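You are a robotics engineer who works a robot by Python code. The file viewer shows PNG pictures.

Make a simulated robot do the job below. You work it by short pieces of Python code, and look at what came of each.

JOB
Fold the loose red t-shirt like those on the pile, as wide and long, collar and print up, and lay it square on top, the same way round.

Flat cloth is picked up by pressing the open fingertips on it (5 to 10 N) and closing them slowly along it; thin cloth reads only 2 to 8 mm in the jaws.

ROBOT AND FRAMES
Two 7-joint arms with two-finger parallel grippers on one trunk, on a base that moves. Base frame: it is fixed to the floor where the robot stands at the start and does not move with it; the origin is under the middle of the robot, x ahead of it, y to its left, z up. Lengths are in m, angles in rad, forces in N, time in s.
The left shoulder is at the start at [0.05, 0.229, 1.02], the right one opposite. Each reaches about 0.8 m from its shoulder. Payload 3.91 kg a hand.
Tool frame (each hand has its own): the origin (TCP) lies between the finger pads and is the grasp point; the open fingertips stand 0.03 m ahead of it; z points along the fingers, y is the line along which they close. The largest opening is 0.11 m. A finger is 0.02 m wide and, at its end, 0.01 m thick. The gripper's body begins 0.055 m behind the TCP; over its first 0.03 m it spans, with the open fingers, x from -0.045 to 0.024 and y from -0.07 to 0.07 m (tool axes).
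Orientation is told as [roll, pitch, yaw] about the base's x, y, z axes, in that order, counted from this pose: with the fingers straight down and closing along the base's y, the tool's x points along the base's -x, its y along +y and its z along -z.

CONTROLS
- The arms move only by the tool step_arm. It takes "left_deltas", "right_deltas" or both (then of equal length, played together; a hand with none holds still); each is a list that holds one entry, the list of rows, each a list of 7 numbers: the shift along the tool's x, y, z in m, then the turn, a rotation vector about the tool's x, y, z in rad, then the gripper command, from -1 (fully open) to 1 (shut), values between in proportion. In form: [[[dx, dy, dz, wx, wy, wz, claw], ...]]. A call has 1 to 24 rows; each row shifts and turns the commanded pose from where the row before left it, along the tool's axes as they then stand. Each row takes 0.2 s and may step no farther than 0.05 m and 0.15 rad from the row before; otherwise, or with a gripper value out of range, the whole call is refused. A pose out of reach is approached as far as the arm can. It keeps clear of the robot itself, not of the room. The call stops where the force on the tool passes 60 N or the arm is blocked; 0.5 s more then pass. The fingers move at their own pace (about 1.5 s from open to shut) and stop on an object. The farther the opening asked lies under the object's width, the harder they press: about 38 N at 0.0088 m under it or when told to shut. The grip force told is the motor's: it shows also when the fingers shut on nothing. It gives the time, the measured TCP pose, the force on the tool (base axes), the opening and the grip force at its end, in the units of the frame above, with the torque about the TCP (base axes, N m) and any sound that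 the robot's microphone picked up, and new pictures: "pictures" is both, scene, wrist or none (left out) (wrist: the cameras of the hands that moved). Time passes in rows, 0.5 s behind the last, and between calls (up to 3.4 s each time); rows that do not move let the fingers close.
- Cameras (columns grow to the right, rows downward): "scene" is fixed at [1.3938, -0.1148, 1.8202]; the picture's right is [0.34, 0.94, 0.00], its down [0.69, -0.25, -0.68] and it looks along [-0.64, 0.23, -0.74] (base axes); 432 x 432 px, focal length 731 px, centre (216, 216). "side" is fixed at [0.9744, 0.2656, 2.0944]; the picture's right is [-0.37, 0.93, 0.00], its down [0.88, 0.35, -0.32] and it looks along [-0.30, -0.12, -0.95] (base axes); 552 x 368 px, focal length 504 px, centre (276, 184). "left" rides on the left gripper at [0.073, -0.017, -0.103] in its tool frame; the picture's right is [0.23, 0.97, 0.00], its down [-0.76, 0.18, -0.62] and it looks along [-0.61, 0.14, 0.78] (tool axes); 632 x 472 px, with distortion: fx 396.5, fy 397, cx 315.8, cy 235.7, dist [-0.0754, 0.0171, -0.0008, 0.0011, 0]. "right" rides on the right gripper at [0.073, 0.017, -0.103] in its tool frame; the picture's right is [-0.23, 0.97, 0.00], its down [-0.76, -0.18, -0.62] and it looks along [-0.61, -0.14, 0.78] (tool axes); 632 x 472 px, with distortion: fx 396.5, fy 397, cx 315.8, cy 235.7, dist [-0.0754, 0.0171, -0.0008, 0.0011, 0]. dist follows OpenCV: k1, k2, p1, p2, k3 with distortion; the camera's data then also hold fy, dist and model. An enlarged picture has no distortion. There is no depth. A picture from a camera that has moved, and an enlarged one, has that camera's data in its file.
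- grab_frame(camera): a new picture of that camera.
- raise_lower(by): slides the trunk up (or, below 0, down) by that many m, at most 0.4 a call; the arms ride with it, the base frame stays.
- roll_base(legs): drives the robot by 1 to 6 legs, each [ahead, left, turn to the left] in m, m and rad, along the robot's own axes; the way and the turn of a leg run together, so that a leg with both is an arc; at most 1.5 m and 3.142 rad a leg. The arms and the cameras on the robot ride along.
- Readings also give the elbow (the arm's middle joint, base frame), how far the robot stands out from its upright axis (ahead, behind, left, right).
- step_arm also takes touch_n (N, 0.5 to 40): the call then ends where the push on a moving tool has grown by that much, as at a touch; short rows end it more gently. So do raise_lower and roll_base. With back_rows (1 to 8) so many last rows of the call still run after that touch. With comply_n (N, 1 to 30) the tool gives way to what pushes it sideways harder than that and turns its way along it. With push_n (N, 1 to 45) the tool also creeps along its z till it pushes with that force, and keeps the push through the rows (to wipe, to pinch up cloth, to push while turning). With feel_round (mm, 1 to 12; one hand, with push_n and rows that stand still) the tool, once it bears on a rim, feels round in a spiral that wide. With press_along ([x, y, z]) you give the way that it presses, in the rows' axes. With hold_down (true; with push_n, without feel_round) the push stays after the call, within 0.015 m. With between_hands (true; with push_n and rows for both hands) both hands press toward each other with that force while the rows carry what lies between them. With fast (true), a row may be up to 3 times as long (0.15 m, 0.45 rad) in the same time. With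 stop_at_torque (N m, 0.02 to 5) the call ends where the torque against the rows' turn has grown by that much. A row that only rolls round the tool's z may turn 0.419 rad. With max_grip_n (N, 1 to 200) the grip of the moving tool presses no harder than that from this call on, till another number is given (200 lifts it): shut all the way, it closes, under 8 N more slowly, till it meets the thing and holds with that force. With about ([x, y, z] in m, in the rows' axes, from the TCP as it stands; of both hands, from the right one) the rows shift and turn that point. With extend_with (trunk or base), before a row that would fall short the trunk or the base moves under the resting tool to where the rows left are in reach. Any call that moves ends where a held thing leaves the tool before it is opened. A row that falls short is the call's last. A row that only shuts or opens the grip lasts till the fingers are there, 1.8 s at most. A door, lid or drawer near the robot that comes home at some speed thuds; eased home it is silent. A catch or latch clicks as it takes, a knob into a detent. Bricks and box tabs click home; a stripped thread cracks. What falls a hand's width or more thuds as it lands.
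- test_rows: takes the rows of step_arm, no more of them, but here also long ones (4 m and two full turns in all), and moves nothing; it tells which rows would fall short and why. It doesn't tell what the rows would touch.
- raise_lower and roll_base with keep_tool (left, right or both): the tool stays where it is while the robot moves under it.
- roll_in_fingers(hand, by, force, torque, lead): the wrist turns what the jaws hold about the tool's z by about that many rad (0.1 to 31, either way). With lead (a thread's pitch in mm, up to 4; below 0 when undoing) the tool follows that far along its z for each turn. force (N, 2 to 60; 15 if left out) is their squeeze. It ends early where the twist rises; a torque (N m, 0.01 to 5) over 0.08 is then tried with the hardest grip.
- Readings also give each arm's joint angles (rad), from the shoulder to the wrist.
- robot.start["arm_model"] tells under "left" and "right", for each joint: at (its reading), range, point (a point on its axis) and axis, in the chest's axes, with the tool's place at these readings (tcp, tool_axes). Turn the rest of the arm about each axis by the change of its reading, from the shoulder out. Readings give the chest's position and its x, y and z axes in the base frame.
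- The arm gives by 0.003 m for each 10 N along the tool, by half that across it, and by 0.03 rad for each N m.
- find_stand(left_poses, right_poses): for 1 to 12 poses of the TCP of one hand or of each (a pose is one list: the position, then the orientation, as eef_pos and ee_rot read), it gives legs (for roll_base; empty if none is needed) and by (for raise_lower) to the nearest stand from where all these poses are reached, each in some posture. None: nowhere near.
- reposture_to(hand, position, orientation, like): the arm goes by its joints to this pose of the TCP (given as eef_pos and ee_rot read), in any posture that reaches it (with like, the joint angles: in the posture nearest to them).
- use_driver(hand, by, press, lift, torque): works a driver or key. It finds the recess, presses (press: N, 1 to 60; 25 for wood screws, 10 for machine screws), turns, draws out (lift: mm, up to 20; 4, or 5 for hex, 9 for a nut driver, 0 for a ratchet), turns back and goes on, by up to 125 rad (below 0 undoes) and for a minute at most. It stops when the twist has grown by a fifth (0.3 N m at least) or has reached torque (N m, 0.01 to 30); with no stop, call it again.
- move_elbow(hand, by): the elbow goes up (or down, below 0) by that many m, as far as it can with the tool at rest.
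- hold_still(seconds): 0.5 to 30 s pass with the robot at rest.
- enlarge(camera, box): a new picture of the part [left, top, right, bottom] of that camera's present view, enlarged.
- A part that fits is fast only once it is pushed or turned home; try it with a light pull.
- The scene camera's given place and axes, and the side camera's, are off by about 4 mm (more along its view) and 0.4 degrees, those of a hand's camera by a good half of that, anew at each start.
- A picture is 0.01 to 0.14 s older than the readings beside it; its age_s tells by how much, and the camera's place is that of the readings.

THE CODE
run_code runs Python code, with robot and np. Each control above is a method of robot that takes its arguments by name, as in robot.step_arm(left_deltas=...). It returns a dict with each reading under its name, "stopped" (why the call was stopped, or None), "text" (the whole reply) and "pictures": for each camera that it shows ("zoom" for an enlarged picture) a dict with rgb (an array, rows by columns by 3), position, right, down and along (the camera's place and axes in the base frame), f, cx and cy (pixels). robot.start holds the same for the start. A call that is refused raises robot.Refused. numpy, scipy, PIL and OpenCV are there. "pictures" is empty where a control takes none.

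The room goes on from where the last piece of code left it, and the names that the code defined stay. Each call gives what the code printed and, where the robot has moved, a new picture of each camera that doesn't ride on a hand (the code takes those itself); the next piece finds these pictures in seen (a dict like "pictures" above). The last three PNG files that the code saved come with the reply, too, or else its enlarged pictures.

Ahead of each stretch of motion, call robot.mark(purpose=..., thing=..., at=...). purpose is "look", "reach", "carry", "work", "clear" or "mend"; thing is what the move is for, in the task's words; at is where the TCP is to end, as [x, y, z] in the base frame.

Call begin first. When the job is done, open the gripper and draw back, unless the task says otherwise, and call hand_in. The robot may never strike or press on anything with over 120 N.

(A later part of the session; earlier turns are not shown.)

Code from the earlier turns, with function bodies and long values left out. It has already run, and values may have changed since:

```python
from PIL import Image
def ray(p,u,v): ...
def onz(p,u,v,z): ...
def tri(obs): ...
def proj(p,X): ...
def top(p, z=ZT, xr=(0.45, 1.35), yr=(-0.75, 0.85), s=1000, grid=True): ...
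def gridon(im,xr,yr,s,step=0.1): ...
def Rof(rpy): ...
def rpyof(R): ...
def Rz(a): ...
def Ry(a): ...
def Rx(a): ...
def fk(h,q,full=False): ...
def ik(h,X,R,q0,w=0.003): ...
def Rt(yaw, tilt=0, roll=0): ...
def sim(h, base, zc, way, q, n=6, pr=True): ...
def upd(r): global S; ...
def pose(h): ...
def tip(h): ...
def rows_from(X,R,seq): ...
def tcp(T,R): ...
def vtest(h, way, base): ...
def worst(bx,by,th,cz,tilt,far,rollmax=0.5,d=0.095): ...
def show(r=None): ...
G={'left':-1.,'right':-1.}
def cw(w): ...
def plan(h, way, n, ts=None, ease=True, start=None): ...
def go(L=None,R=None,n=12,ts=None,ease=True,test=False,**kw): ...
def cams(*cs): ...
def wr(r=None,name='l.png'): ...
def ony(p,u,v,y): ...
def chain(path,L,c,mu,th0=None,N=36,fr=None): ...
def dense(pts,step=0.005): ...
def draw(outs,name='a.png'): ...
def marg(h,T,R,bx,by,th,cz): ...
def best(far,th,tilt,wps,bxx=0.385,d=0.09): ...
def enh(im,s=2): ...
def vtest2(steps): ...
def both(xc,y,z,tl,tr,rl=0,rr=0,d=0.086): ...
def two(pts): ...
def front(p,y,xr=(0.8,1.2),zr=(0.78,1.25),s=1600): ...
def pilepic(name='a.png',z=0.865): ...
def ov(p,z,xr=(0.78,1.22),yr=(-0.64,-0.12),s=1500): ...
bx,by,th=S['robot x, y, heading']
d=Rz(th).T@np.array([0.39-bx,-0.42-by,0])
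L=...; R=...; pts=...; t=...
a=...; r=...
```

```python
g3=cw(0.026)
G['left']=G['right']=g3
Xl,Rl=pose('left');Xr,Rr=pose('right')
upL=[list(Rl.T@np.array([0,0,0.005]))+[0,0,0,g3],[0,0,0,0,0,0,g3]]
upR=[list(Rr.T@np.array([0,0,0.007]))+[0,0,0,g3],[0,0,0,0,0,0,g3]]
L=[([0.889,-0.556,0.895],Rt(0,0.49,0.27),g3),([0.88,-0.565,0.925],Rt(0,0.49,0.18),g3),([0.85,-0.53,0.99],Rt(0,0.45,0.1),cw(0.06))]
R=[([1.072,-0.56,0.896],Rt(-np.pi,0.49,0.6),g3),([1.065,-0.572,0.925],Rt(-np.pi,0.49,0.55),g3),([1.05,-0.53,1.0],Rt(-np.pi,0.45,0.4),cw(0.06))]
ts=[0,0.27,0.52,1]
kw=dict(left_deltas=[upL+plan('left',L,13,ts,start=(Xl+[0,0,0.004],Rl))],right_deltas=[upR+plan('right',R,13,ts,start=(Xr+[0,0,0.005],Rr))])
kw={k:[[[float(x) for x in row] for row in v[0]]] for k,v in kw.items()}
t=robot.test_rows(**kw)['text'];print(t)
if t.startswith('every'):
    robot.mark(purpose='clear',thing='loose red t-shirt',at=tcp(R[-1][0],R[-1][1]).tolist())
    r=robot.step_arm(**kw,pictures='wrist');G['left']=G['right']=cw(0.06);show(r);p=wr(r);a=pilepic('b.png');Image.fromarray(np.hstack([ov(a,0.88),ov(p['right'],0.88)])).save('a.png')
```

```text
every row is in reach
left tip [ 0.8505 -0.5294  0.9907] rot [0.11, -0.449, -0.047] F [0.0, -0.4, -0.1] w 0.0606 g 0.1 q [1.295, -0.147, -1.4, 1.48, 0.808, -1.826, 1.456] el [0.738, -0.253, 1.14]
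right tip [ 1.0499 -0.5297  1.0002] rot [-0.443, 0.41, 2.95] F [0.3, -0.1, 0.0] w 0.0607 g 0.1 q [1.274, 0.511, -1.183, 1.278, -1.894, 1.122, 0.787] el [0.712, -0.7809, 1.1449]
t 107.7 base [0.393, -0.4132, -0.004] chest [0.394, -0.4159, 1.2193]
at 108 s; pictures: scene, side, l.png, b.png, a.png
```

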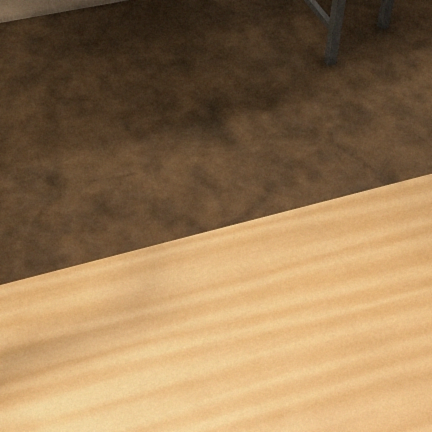

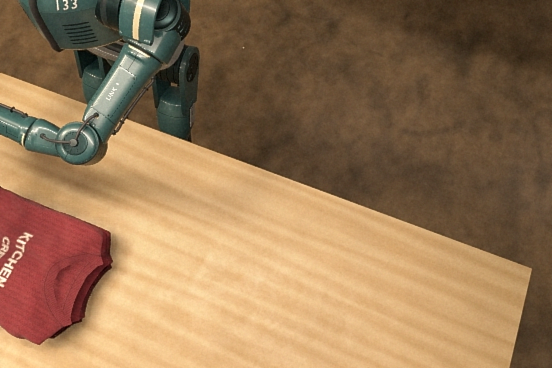

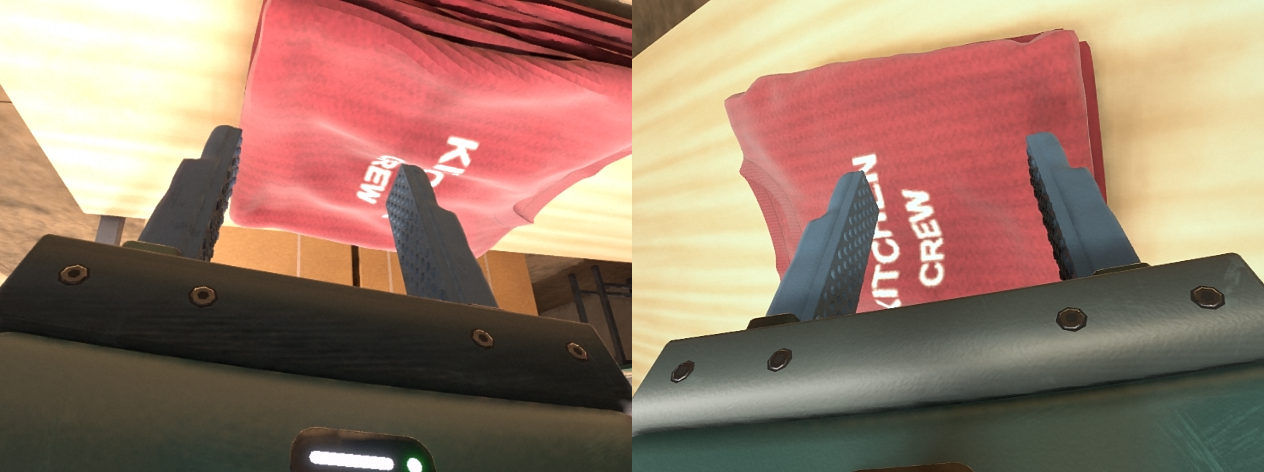

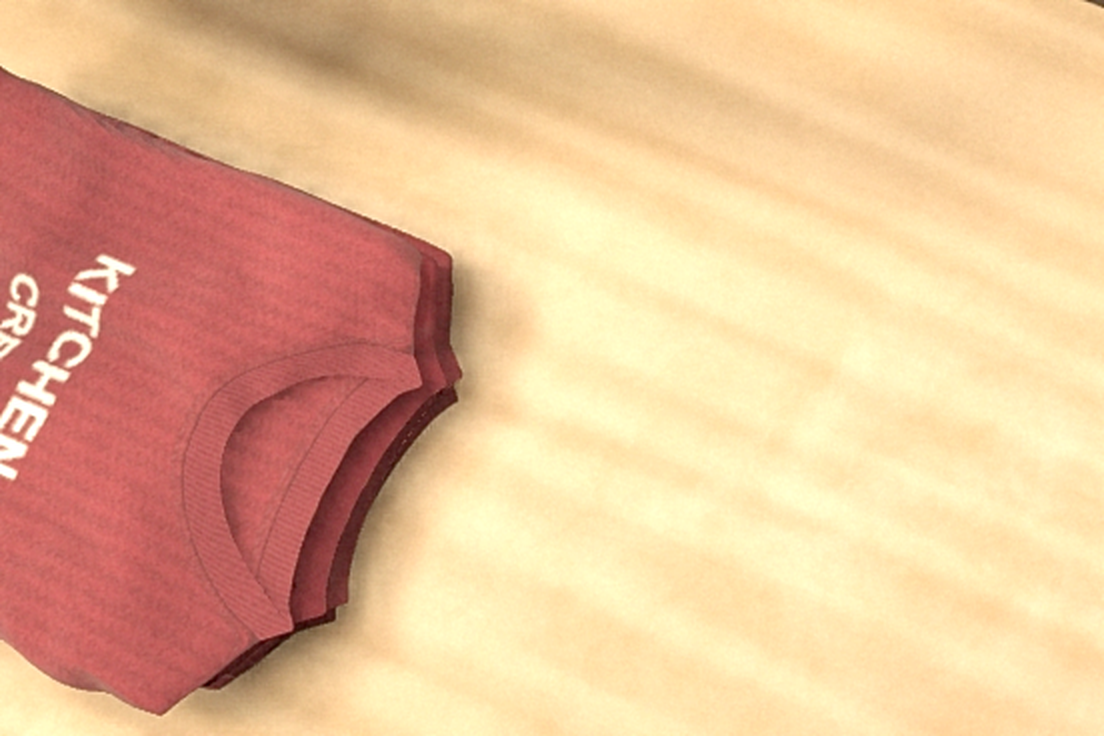

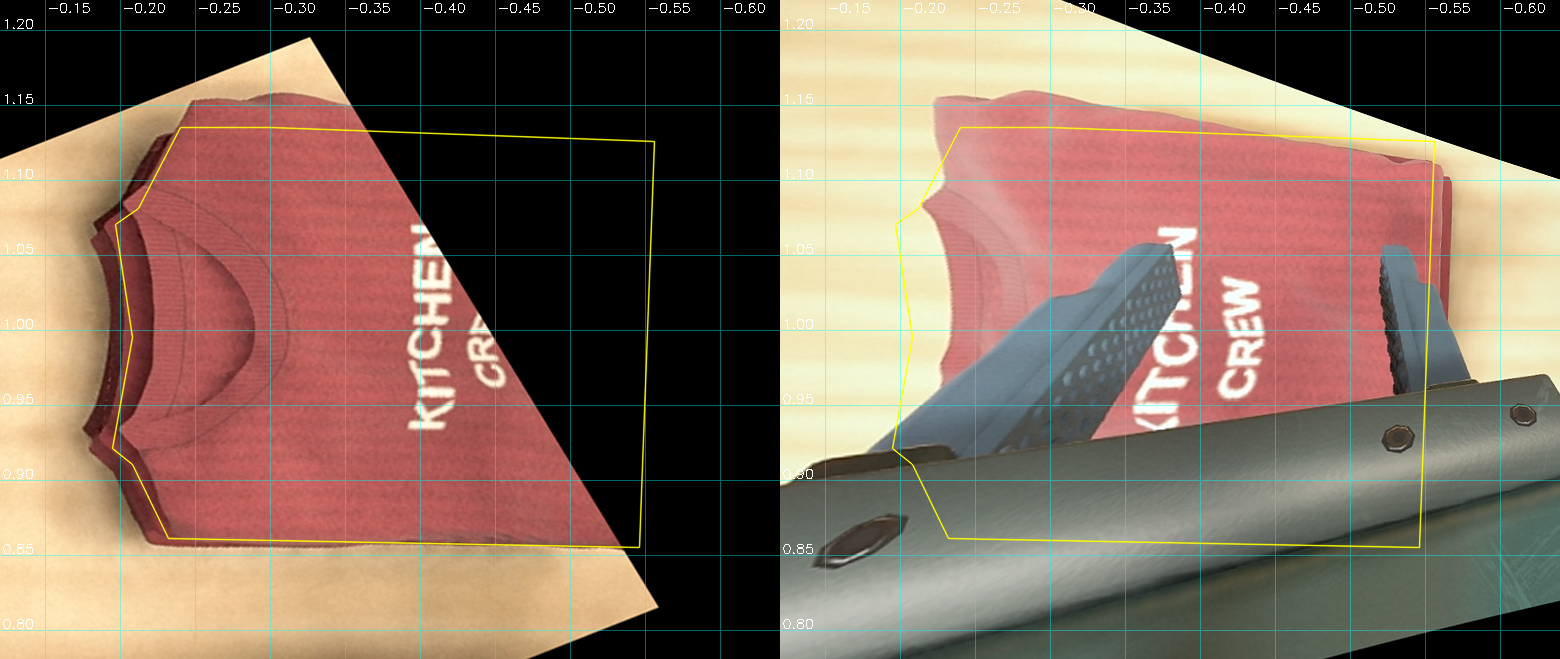

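```python
pr,pl=p['right'],p['left']
print('far collar tip',tri([(pr,107,171),(a,145,316)]))
print('far shoulder',tri([(pr,93,99),(a,80,356.5)]),tri([(pr,93,99),(a,80,356.5),(pl,478,257)]))
print('far fold corner',tri([(pr,441,32),(pl,233,219)]))
print('K top',tri([(pl,478,146),(a,67,134)]))
print('N',tri([(pr,219,156),(a,8,236)]))
b=robot.enlarge(camera='left',box=[200,0,632,322])['pictures']['zoom']
c=robot.enlarge(camera='right',box=[70,0,500,322])['pictures']['zoom']
enh(b['rgb']).save('a.png');enh(c['rgb']).save('b.png')
Image.fromarray(np.hstack([ov(b,0.885),ov(c,0.885)])).save('c.png')
```

```text
far collar tip (array([ 1.0861, -0.2047,  0.8734]), [0.0011, 0.0011])
far shoulder (array([ 1.1507, -0.2439,  0.8914]), [0.0004, 0.0004]) (array([ 1.1512, -0.2457,  0.8872]), [0.0046, 0.0003, 0.0045])
far fold corner (array([ 1.1073, -0.563 ,  0.8845]), [0.002, 0.002])
K top (array([ 0.9348, -0.3867,  0.8902]), [0.0001, 0.0001])
N (array([ 1.067 , -0.3864,  0.8949]), [0.0025, 0.0025])
at 108 s; pictures: a.png, b.png, c.png
```

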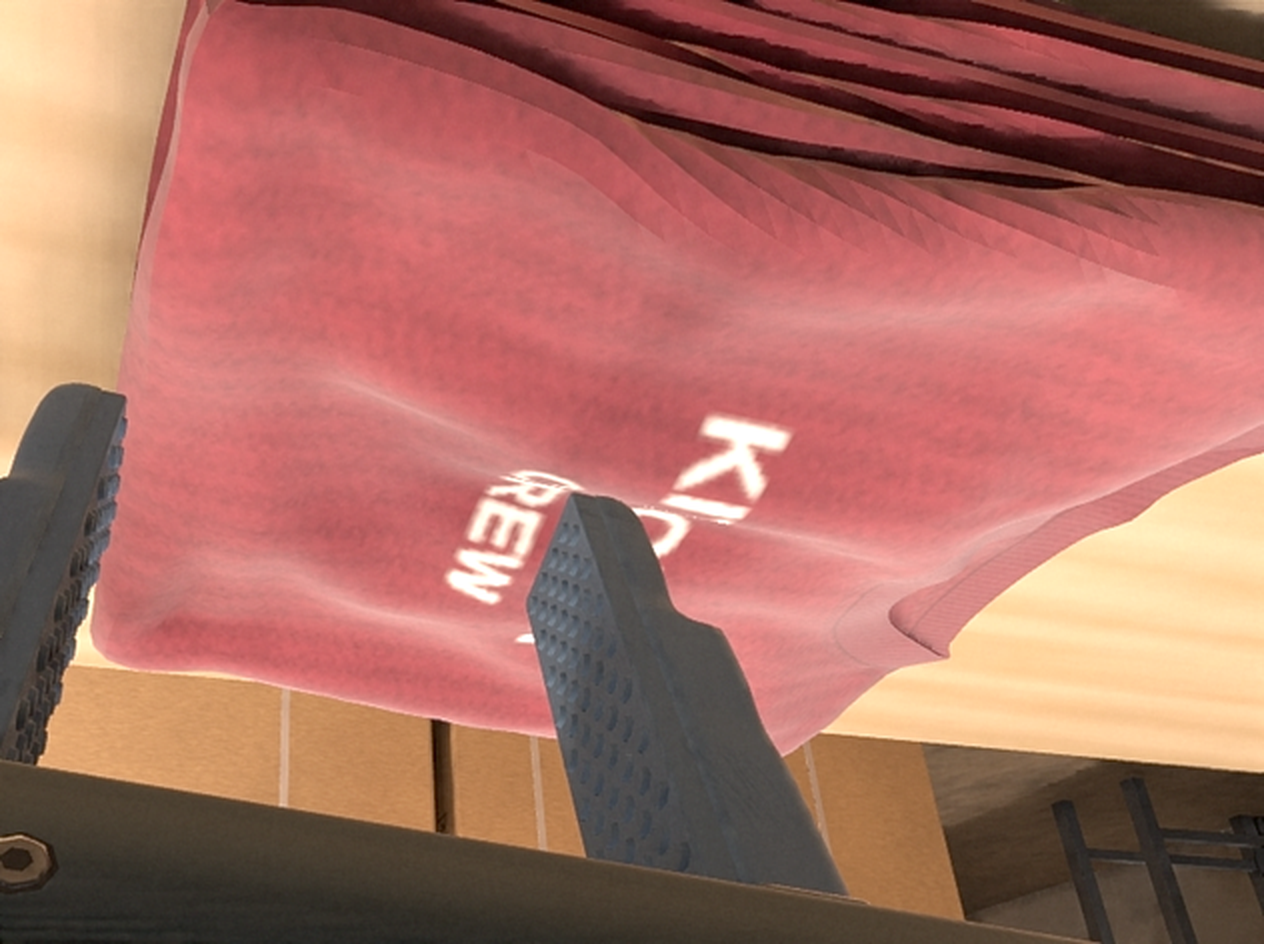

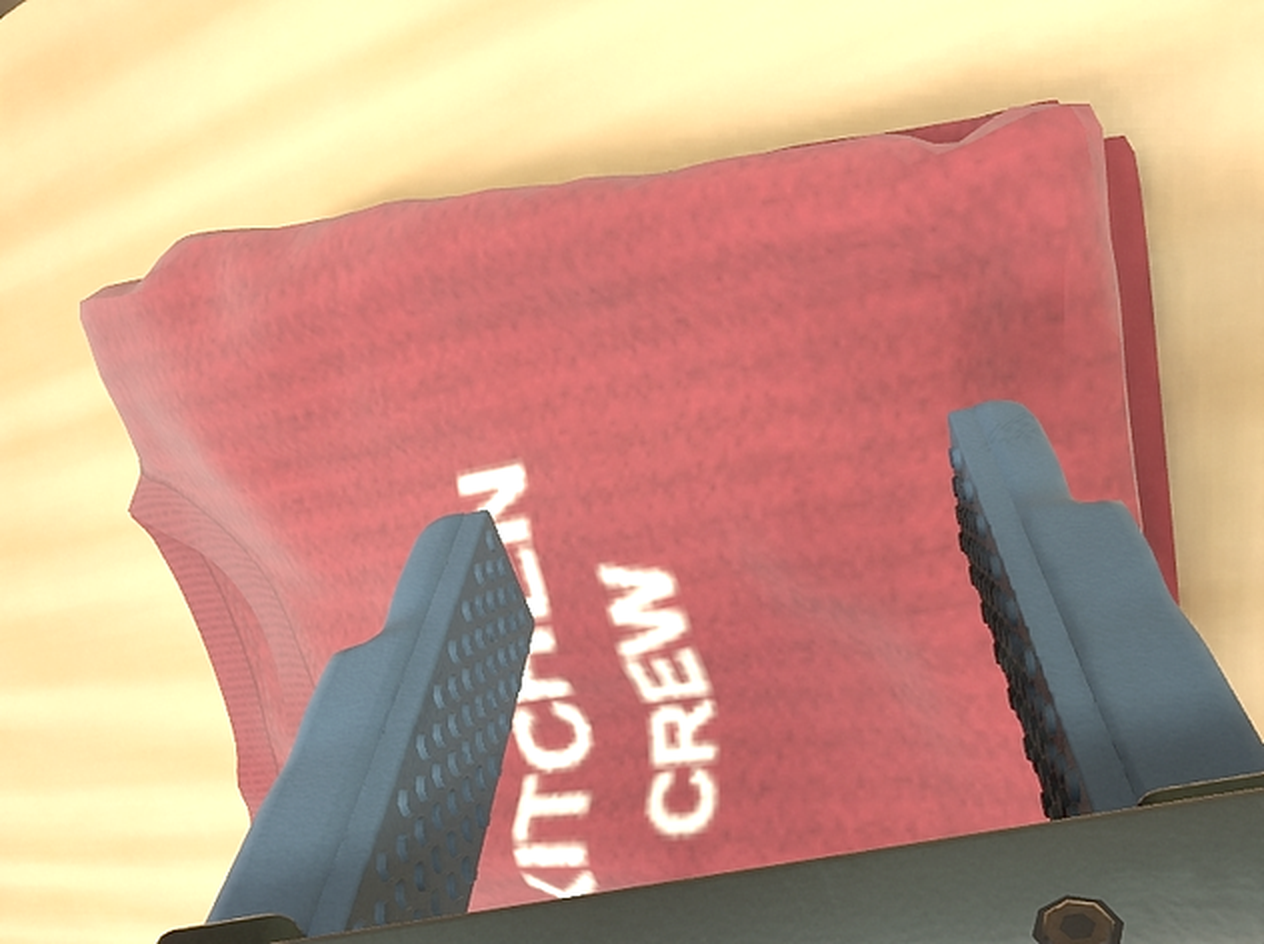

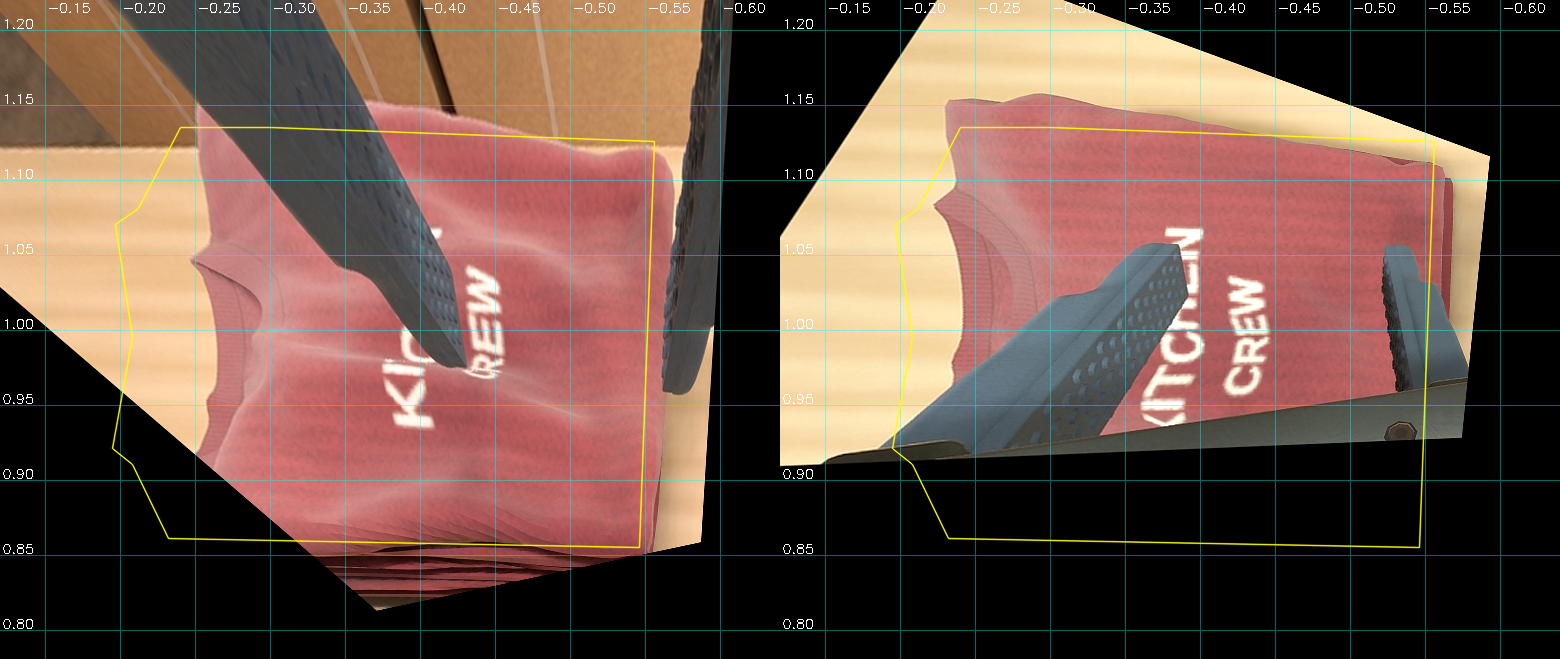

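```python
L=[([0.72,-0.27,1.06],Rt(0,0.35,0),-1)];R=[([0.80,-0.66,1.10],Rt(-np.pi+0.5,0.45,0.25),-1)]
t=robot.test_rows(left_deltas=[plan('left',L,12)],right_deltas=[plan('right',R,12)])['text'];print(t)
if t.startswith('every'):
    robot.mark(purpose='clear',thing='loose red t-shirt',at=tcp(R[-1][0],R[-1][1]).tolist())
    r=go(L,R,n=12,pictures='wrist');p=wr(r);a=pilepic('b.png');Image.fromarray(np.hstack([ov(a,0.88),ov(p['left'],0.88)])).save('a.png')
```

```text
left hand would fall short: row 12 (row 12: joint 4 at its end (1 is at the shoulder); short by 0.006 m and 0.0 rad; the last pose is in reach with the trunk moved by -0.05 m; with extend_with the robot looks for a place from which the rows are in reach)
at 108 s; pictures: scene, side
```

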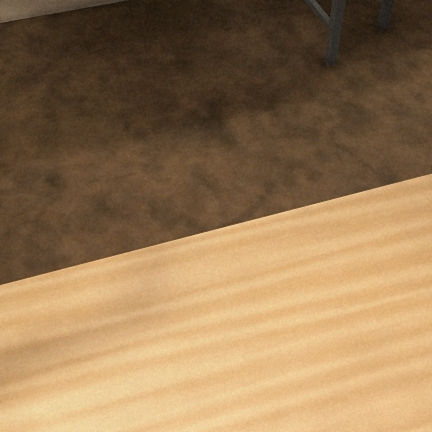

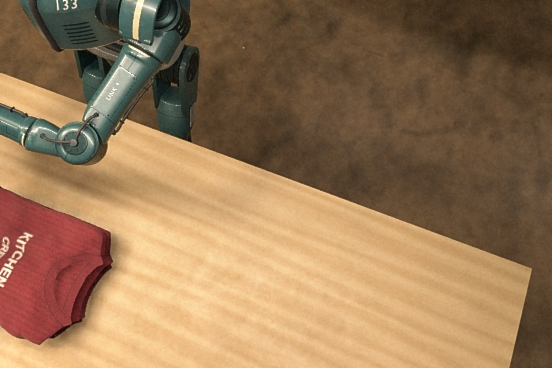

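```python
L=[([0.73,-0.36,1.08],Rt(0,0.15,0),-1)];R=[([0.82,-0.68,1.10],Rt(-np.pi+0.5,0.4,0.25),-1)]
t=robot.test_rows(left_deltas=[plan('left',L,12)],right_deltas=[plan('right',R,12)])['text'];print(t)
if t.startswith('every'):
    robot.mark(purpose='clear',thing='loose red t-shirt',at=tcp(R[-1][0],R[-1][1]).tolist())
    r=go(L,R,n=12,pictures='wrist');p=wr(r);a=pilepic('b.png');Image.fromarray(np.hstack([ov(a,0.88),ov(p['left'],0.88)])).save('a.png')
```

```text
every row is in reach
left tip [ 0.7309 -0.3597  1.0797] rot [-0.002, -0.145, 0.0] F [0.2, -0.6, 0.0] w 0.108 g 0.0 q [1.649, 0.471, -1.354, 2.182, 1.63, -1.756, 1.714] el [0.7288, -0.065, 1.244]
right tip [ 0.8207 -0.6797  1.1009] rot [-0.035, 0.464, -2.696] F [0.2, 0.5, 0.5] w 0.1081 g 0.1 q [1.353, 1.302, -1.035, 2.194, -1.588, 1.433, 0.428] el [0.5411, -0.9401, 1.2059]
t 110.6 base [0.393, -0.4132, -0.004] chest [0.3941, -0.4158, 1.218]
at 111 s; pictures: scene, side, l.png, b.png, a.png
```

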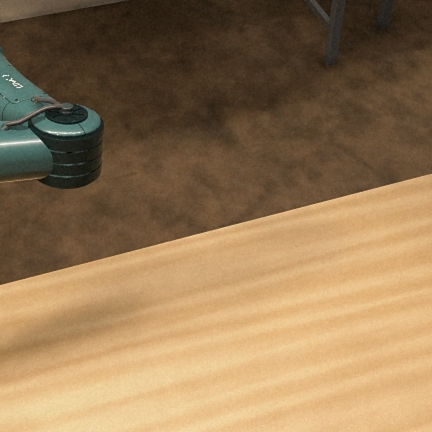

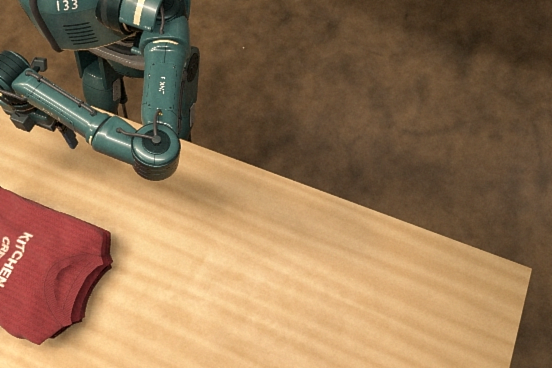

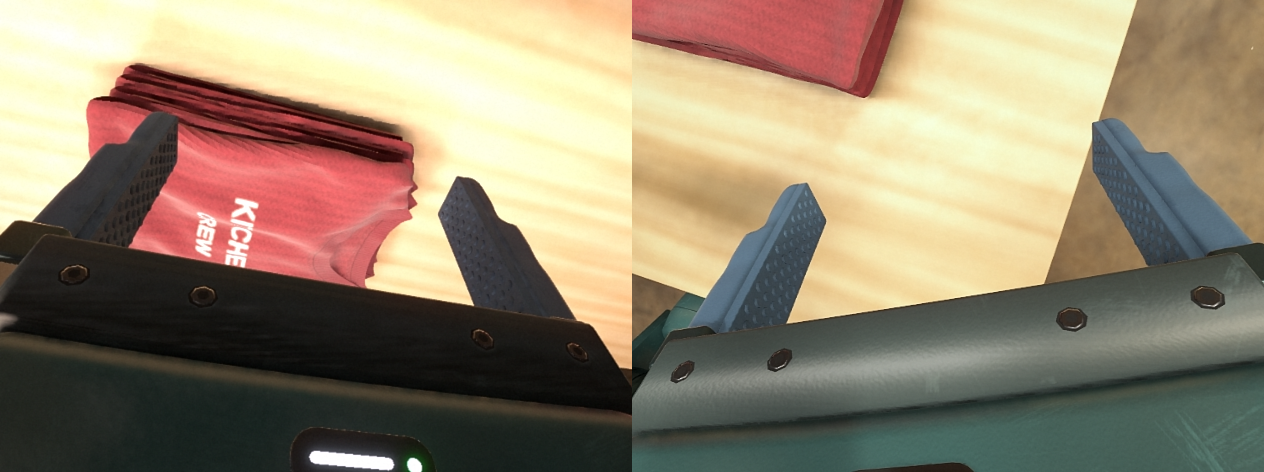

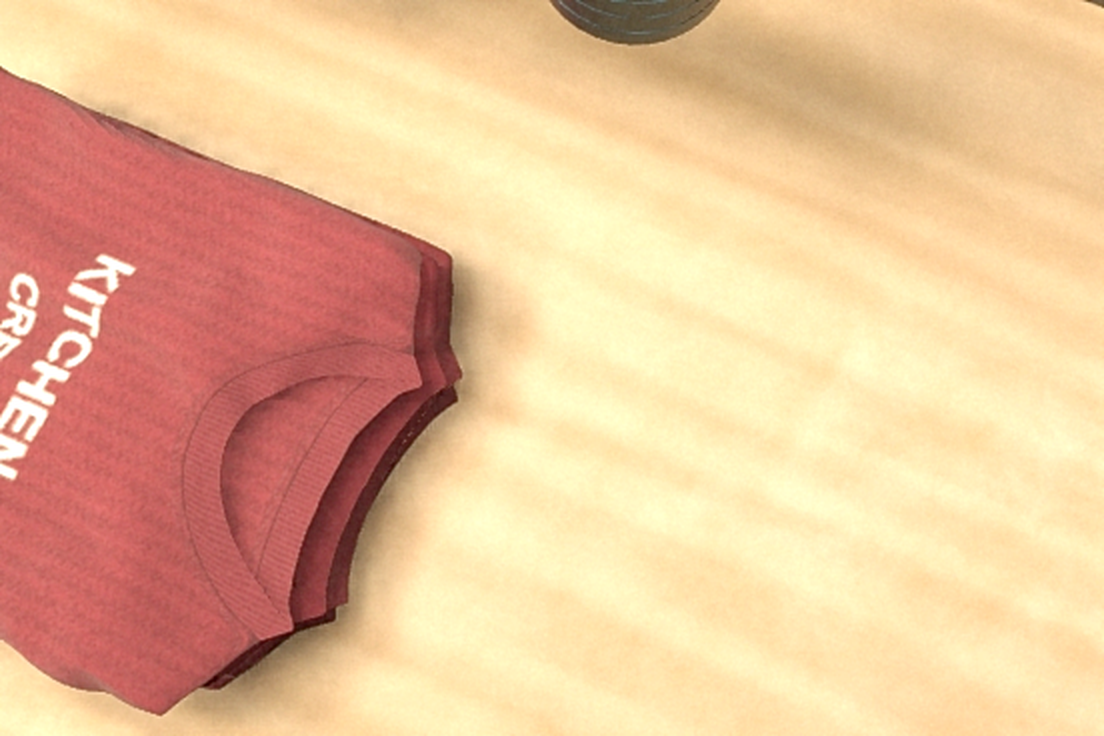

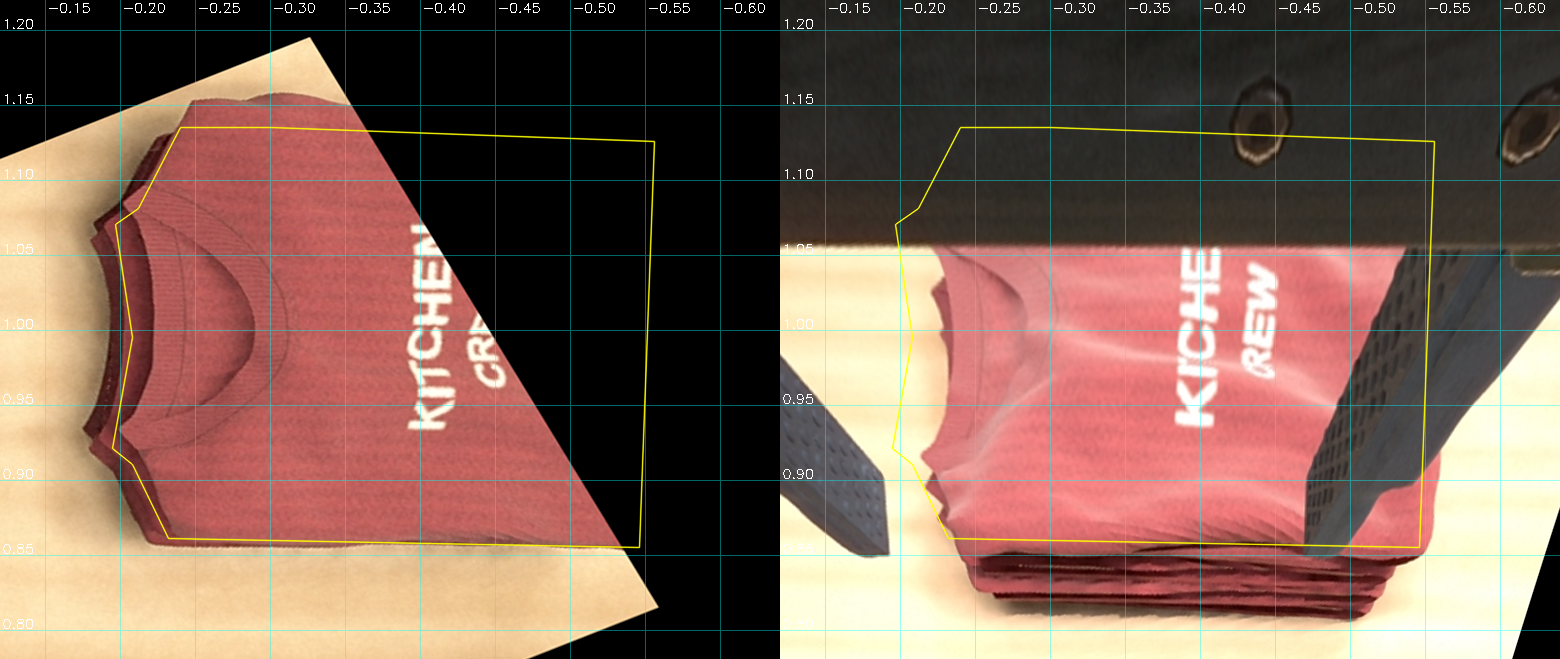

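Request:
hand_in()

```text
Handed in.
```

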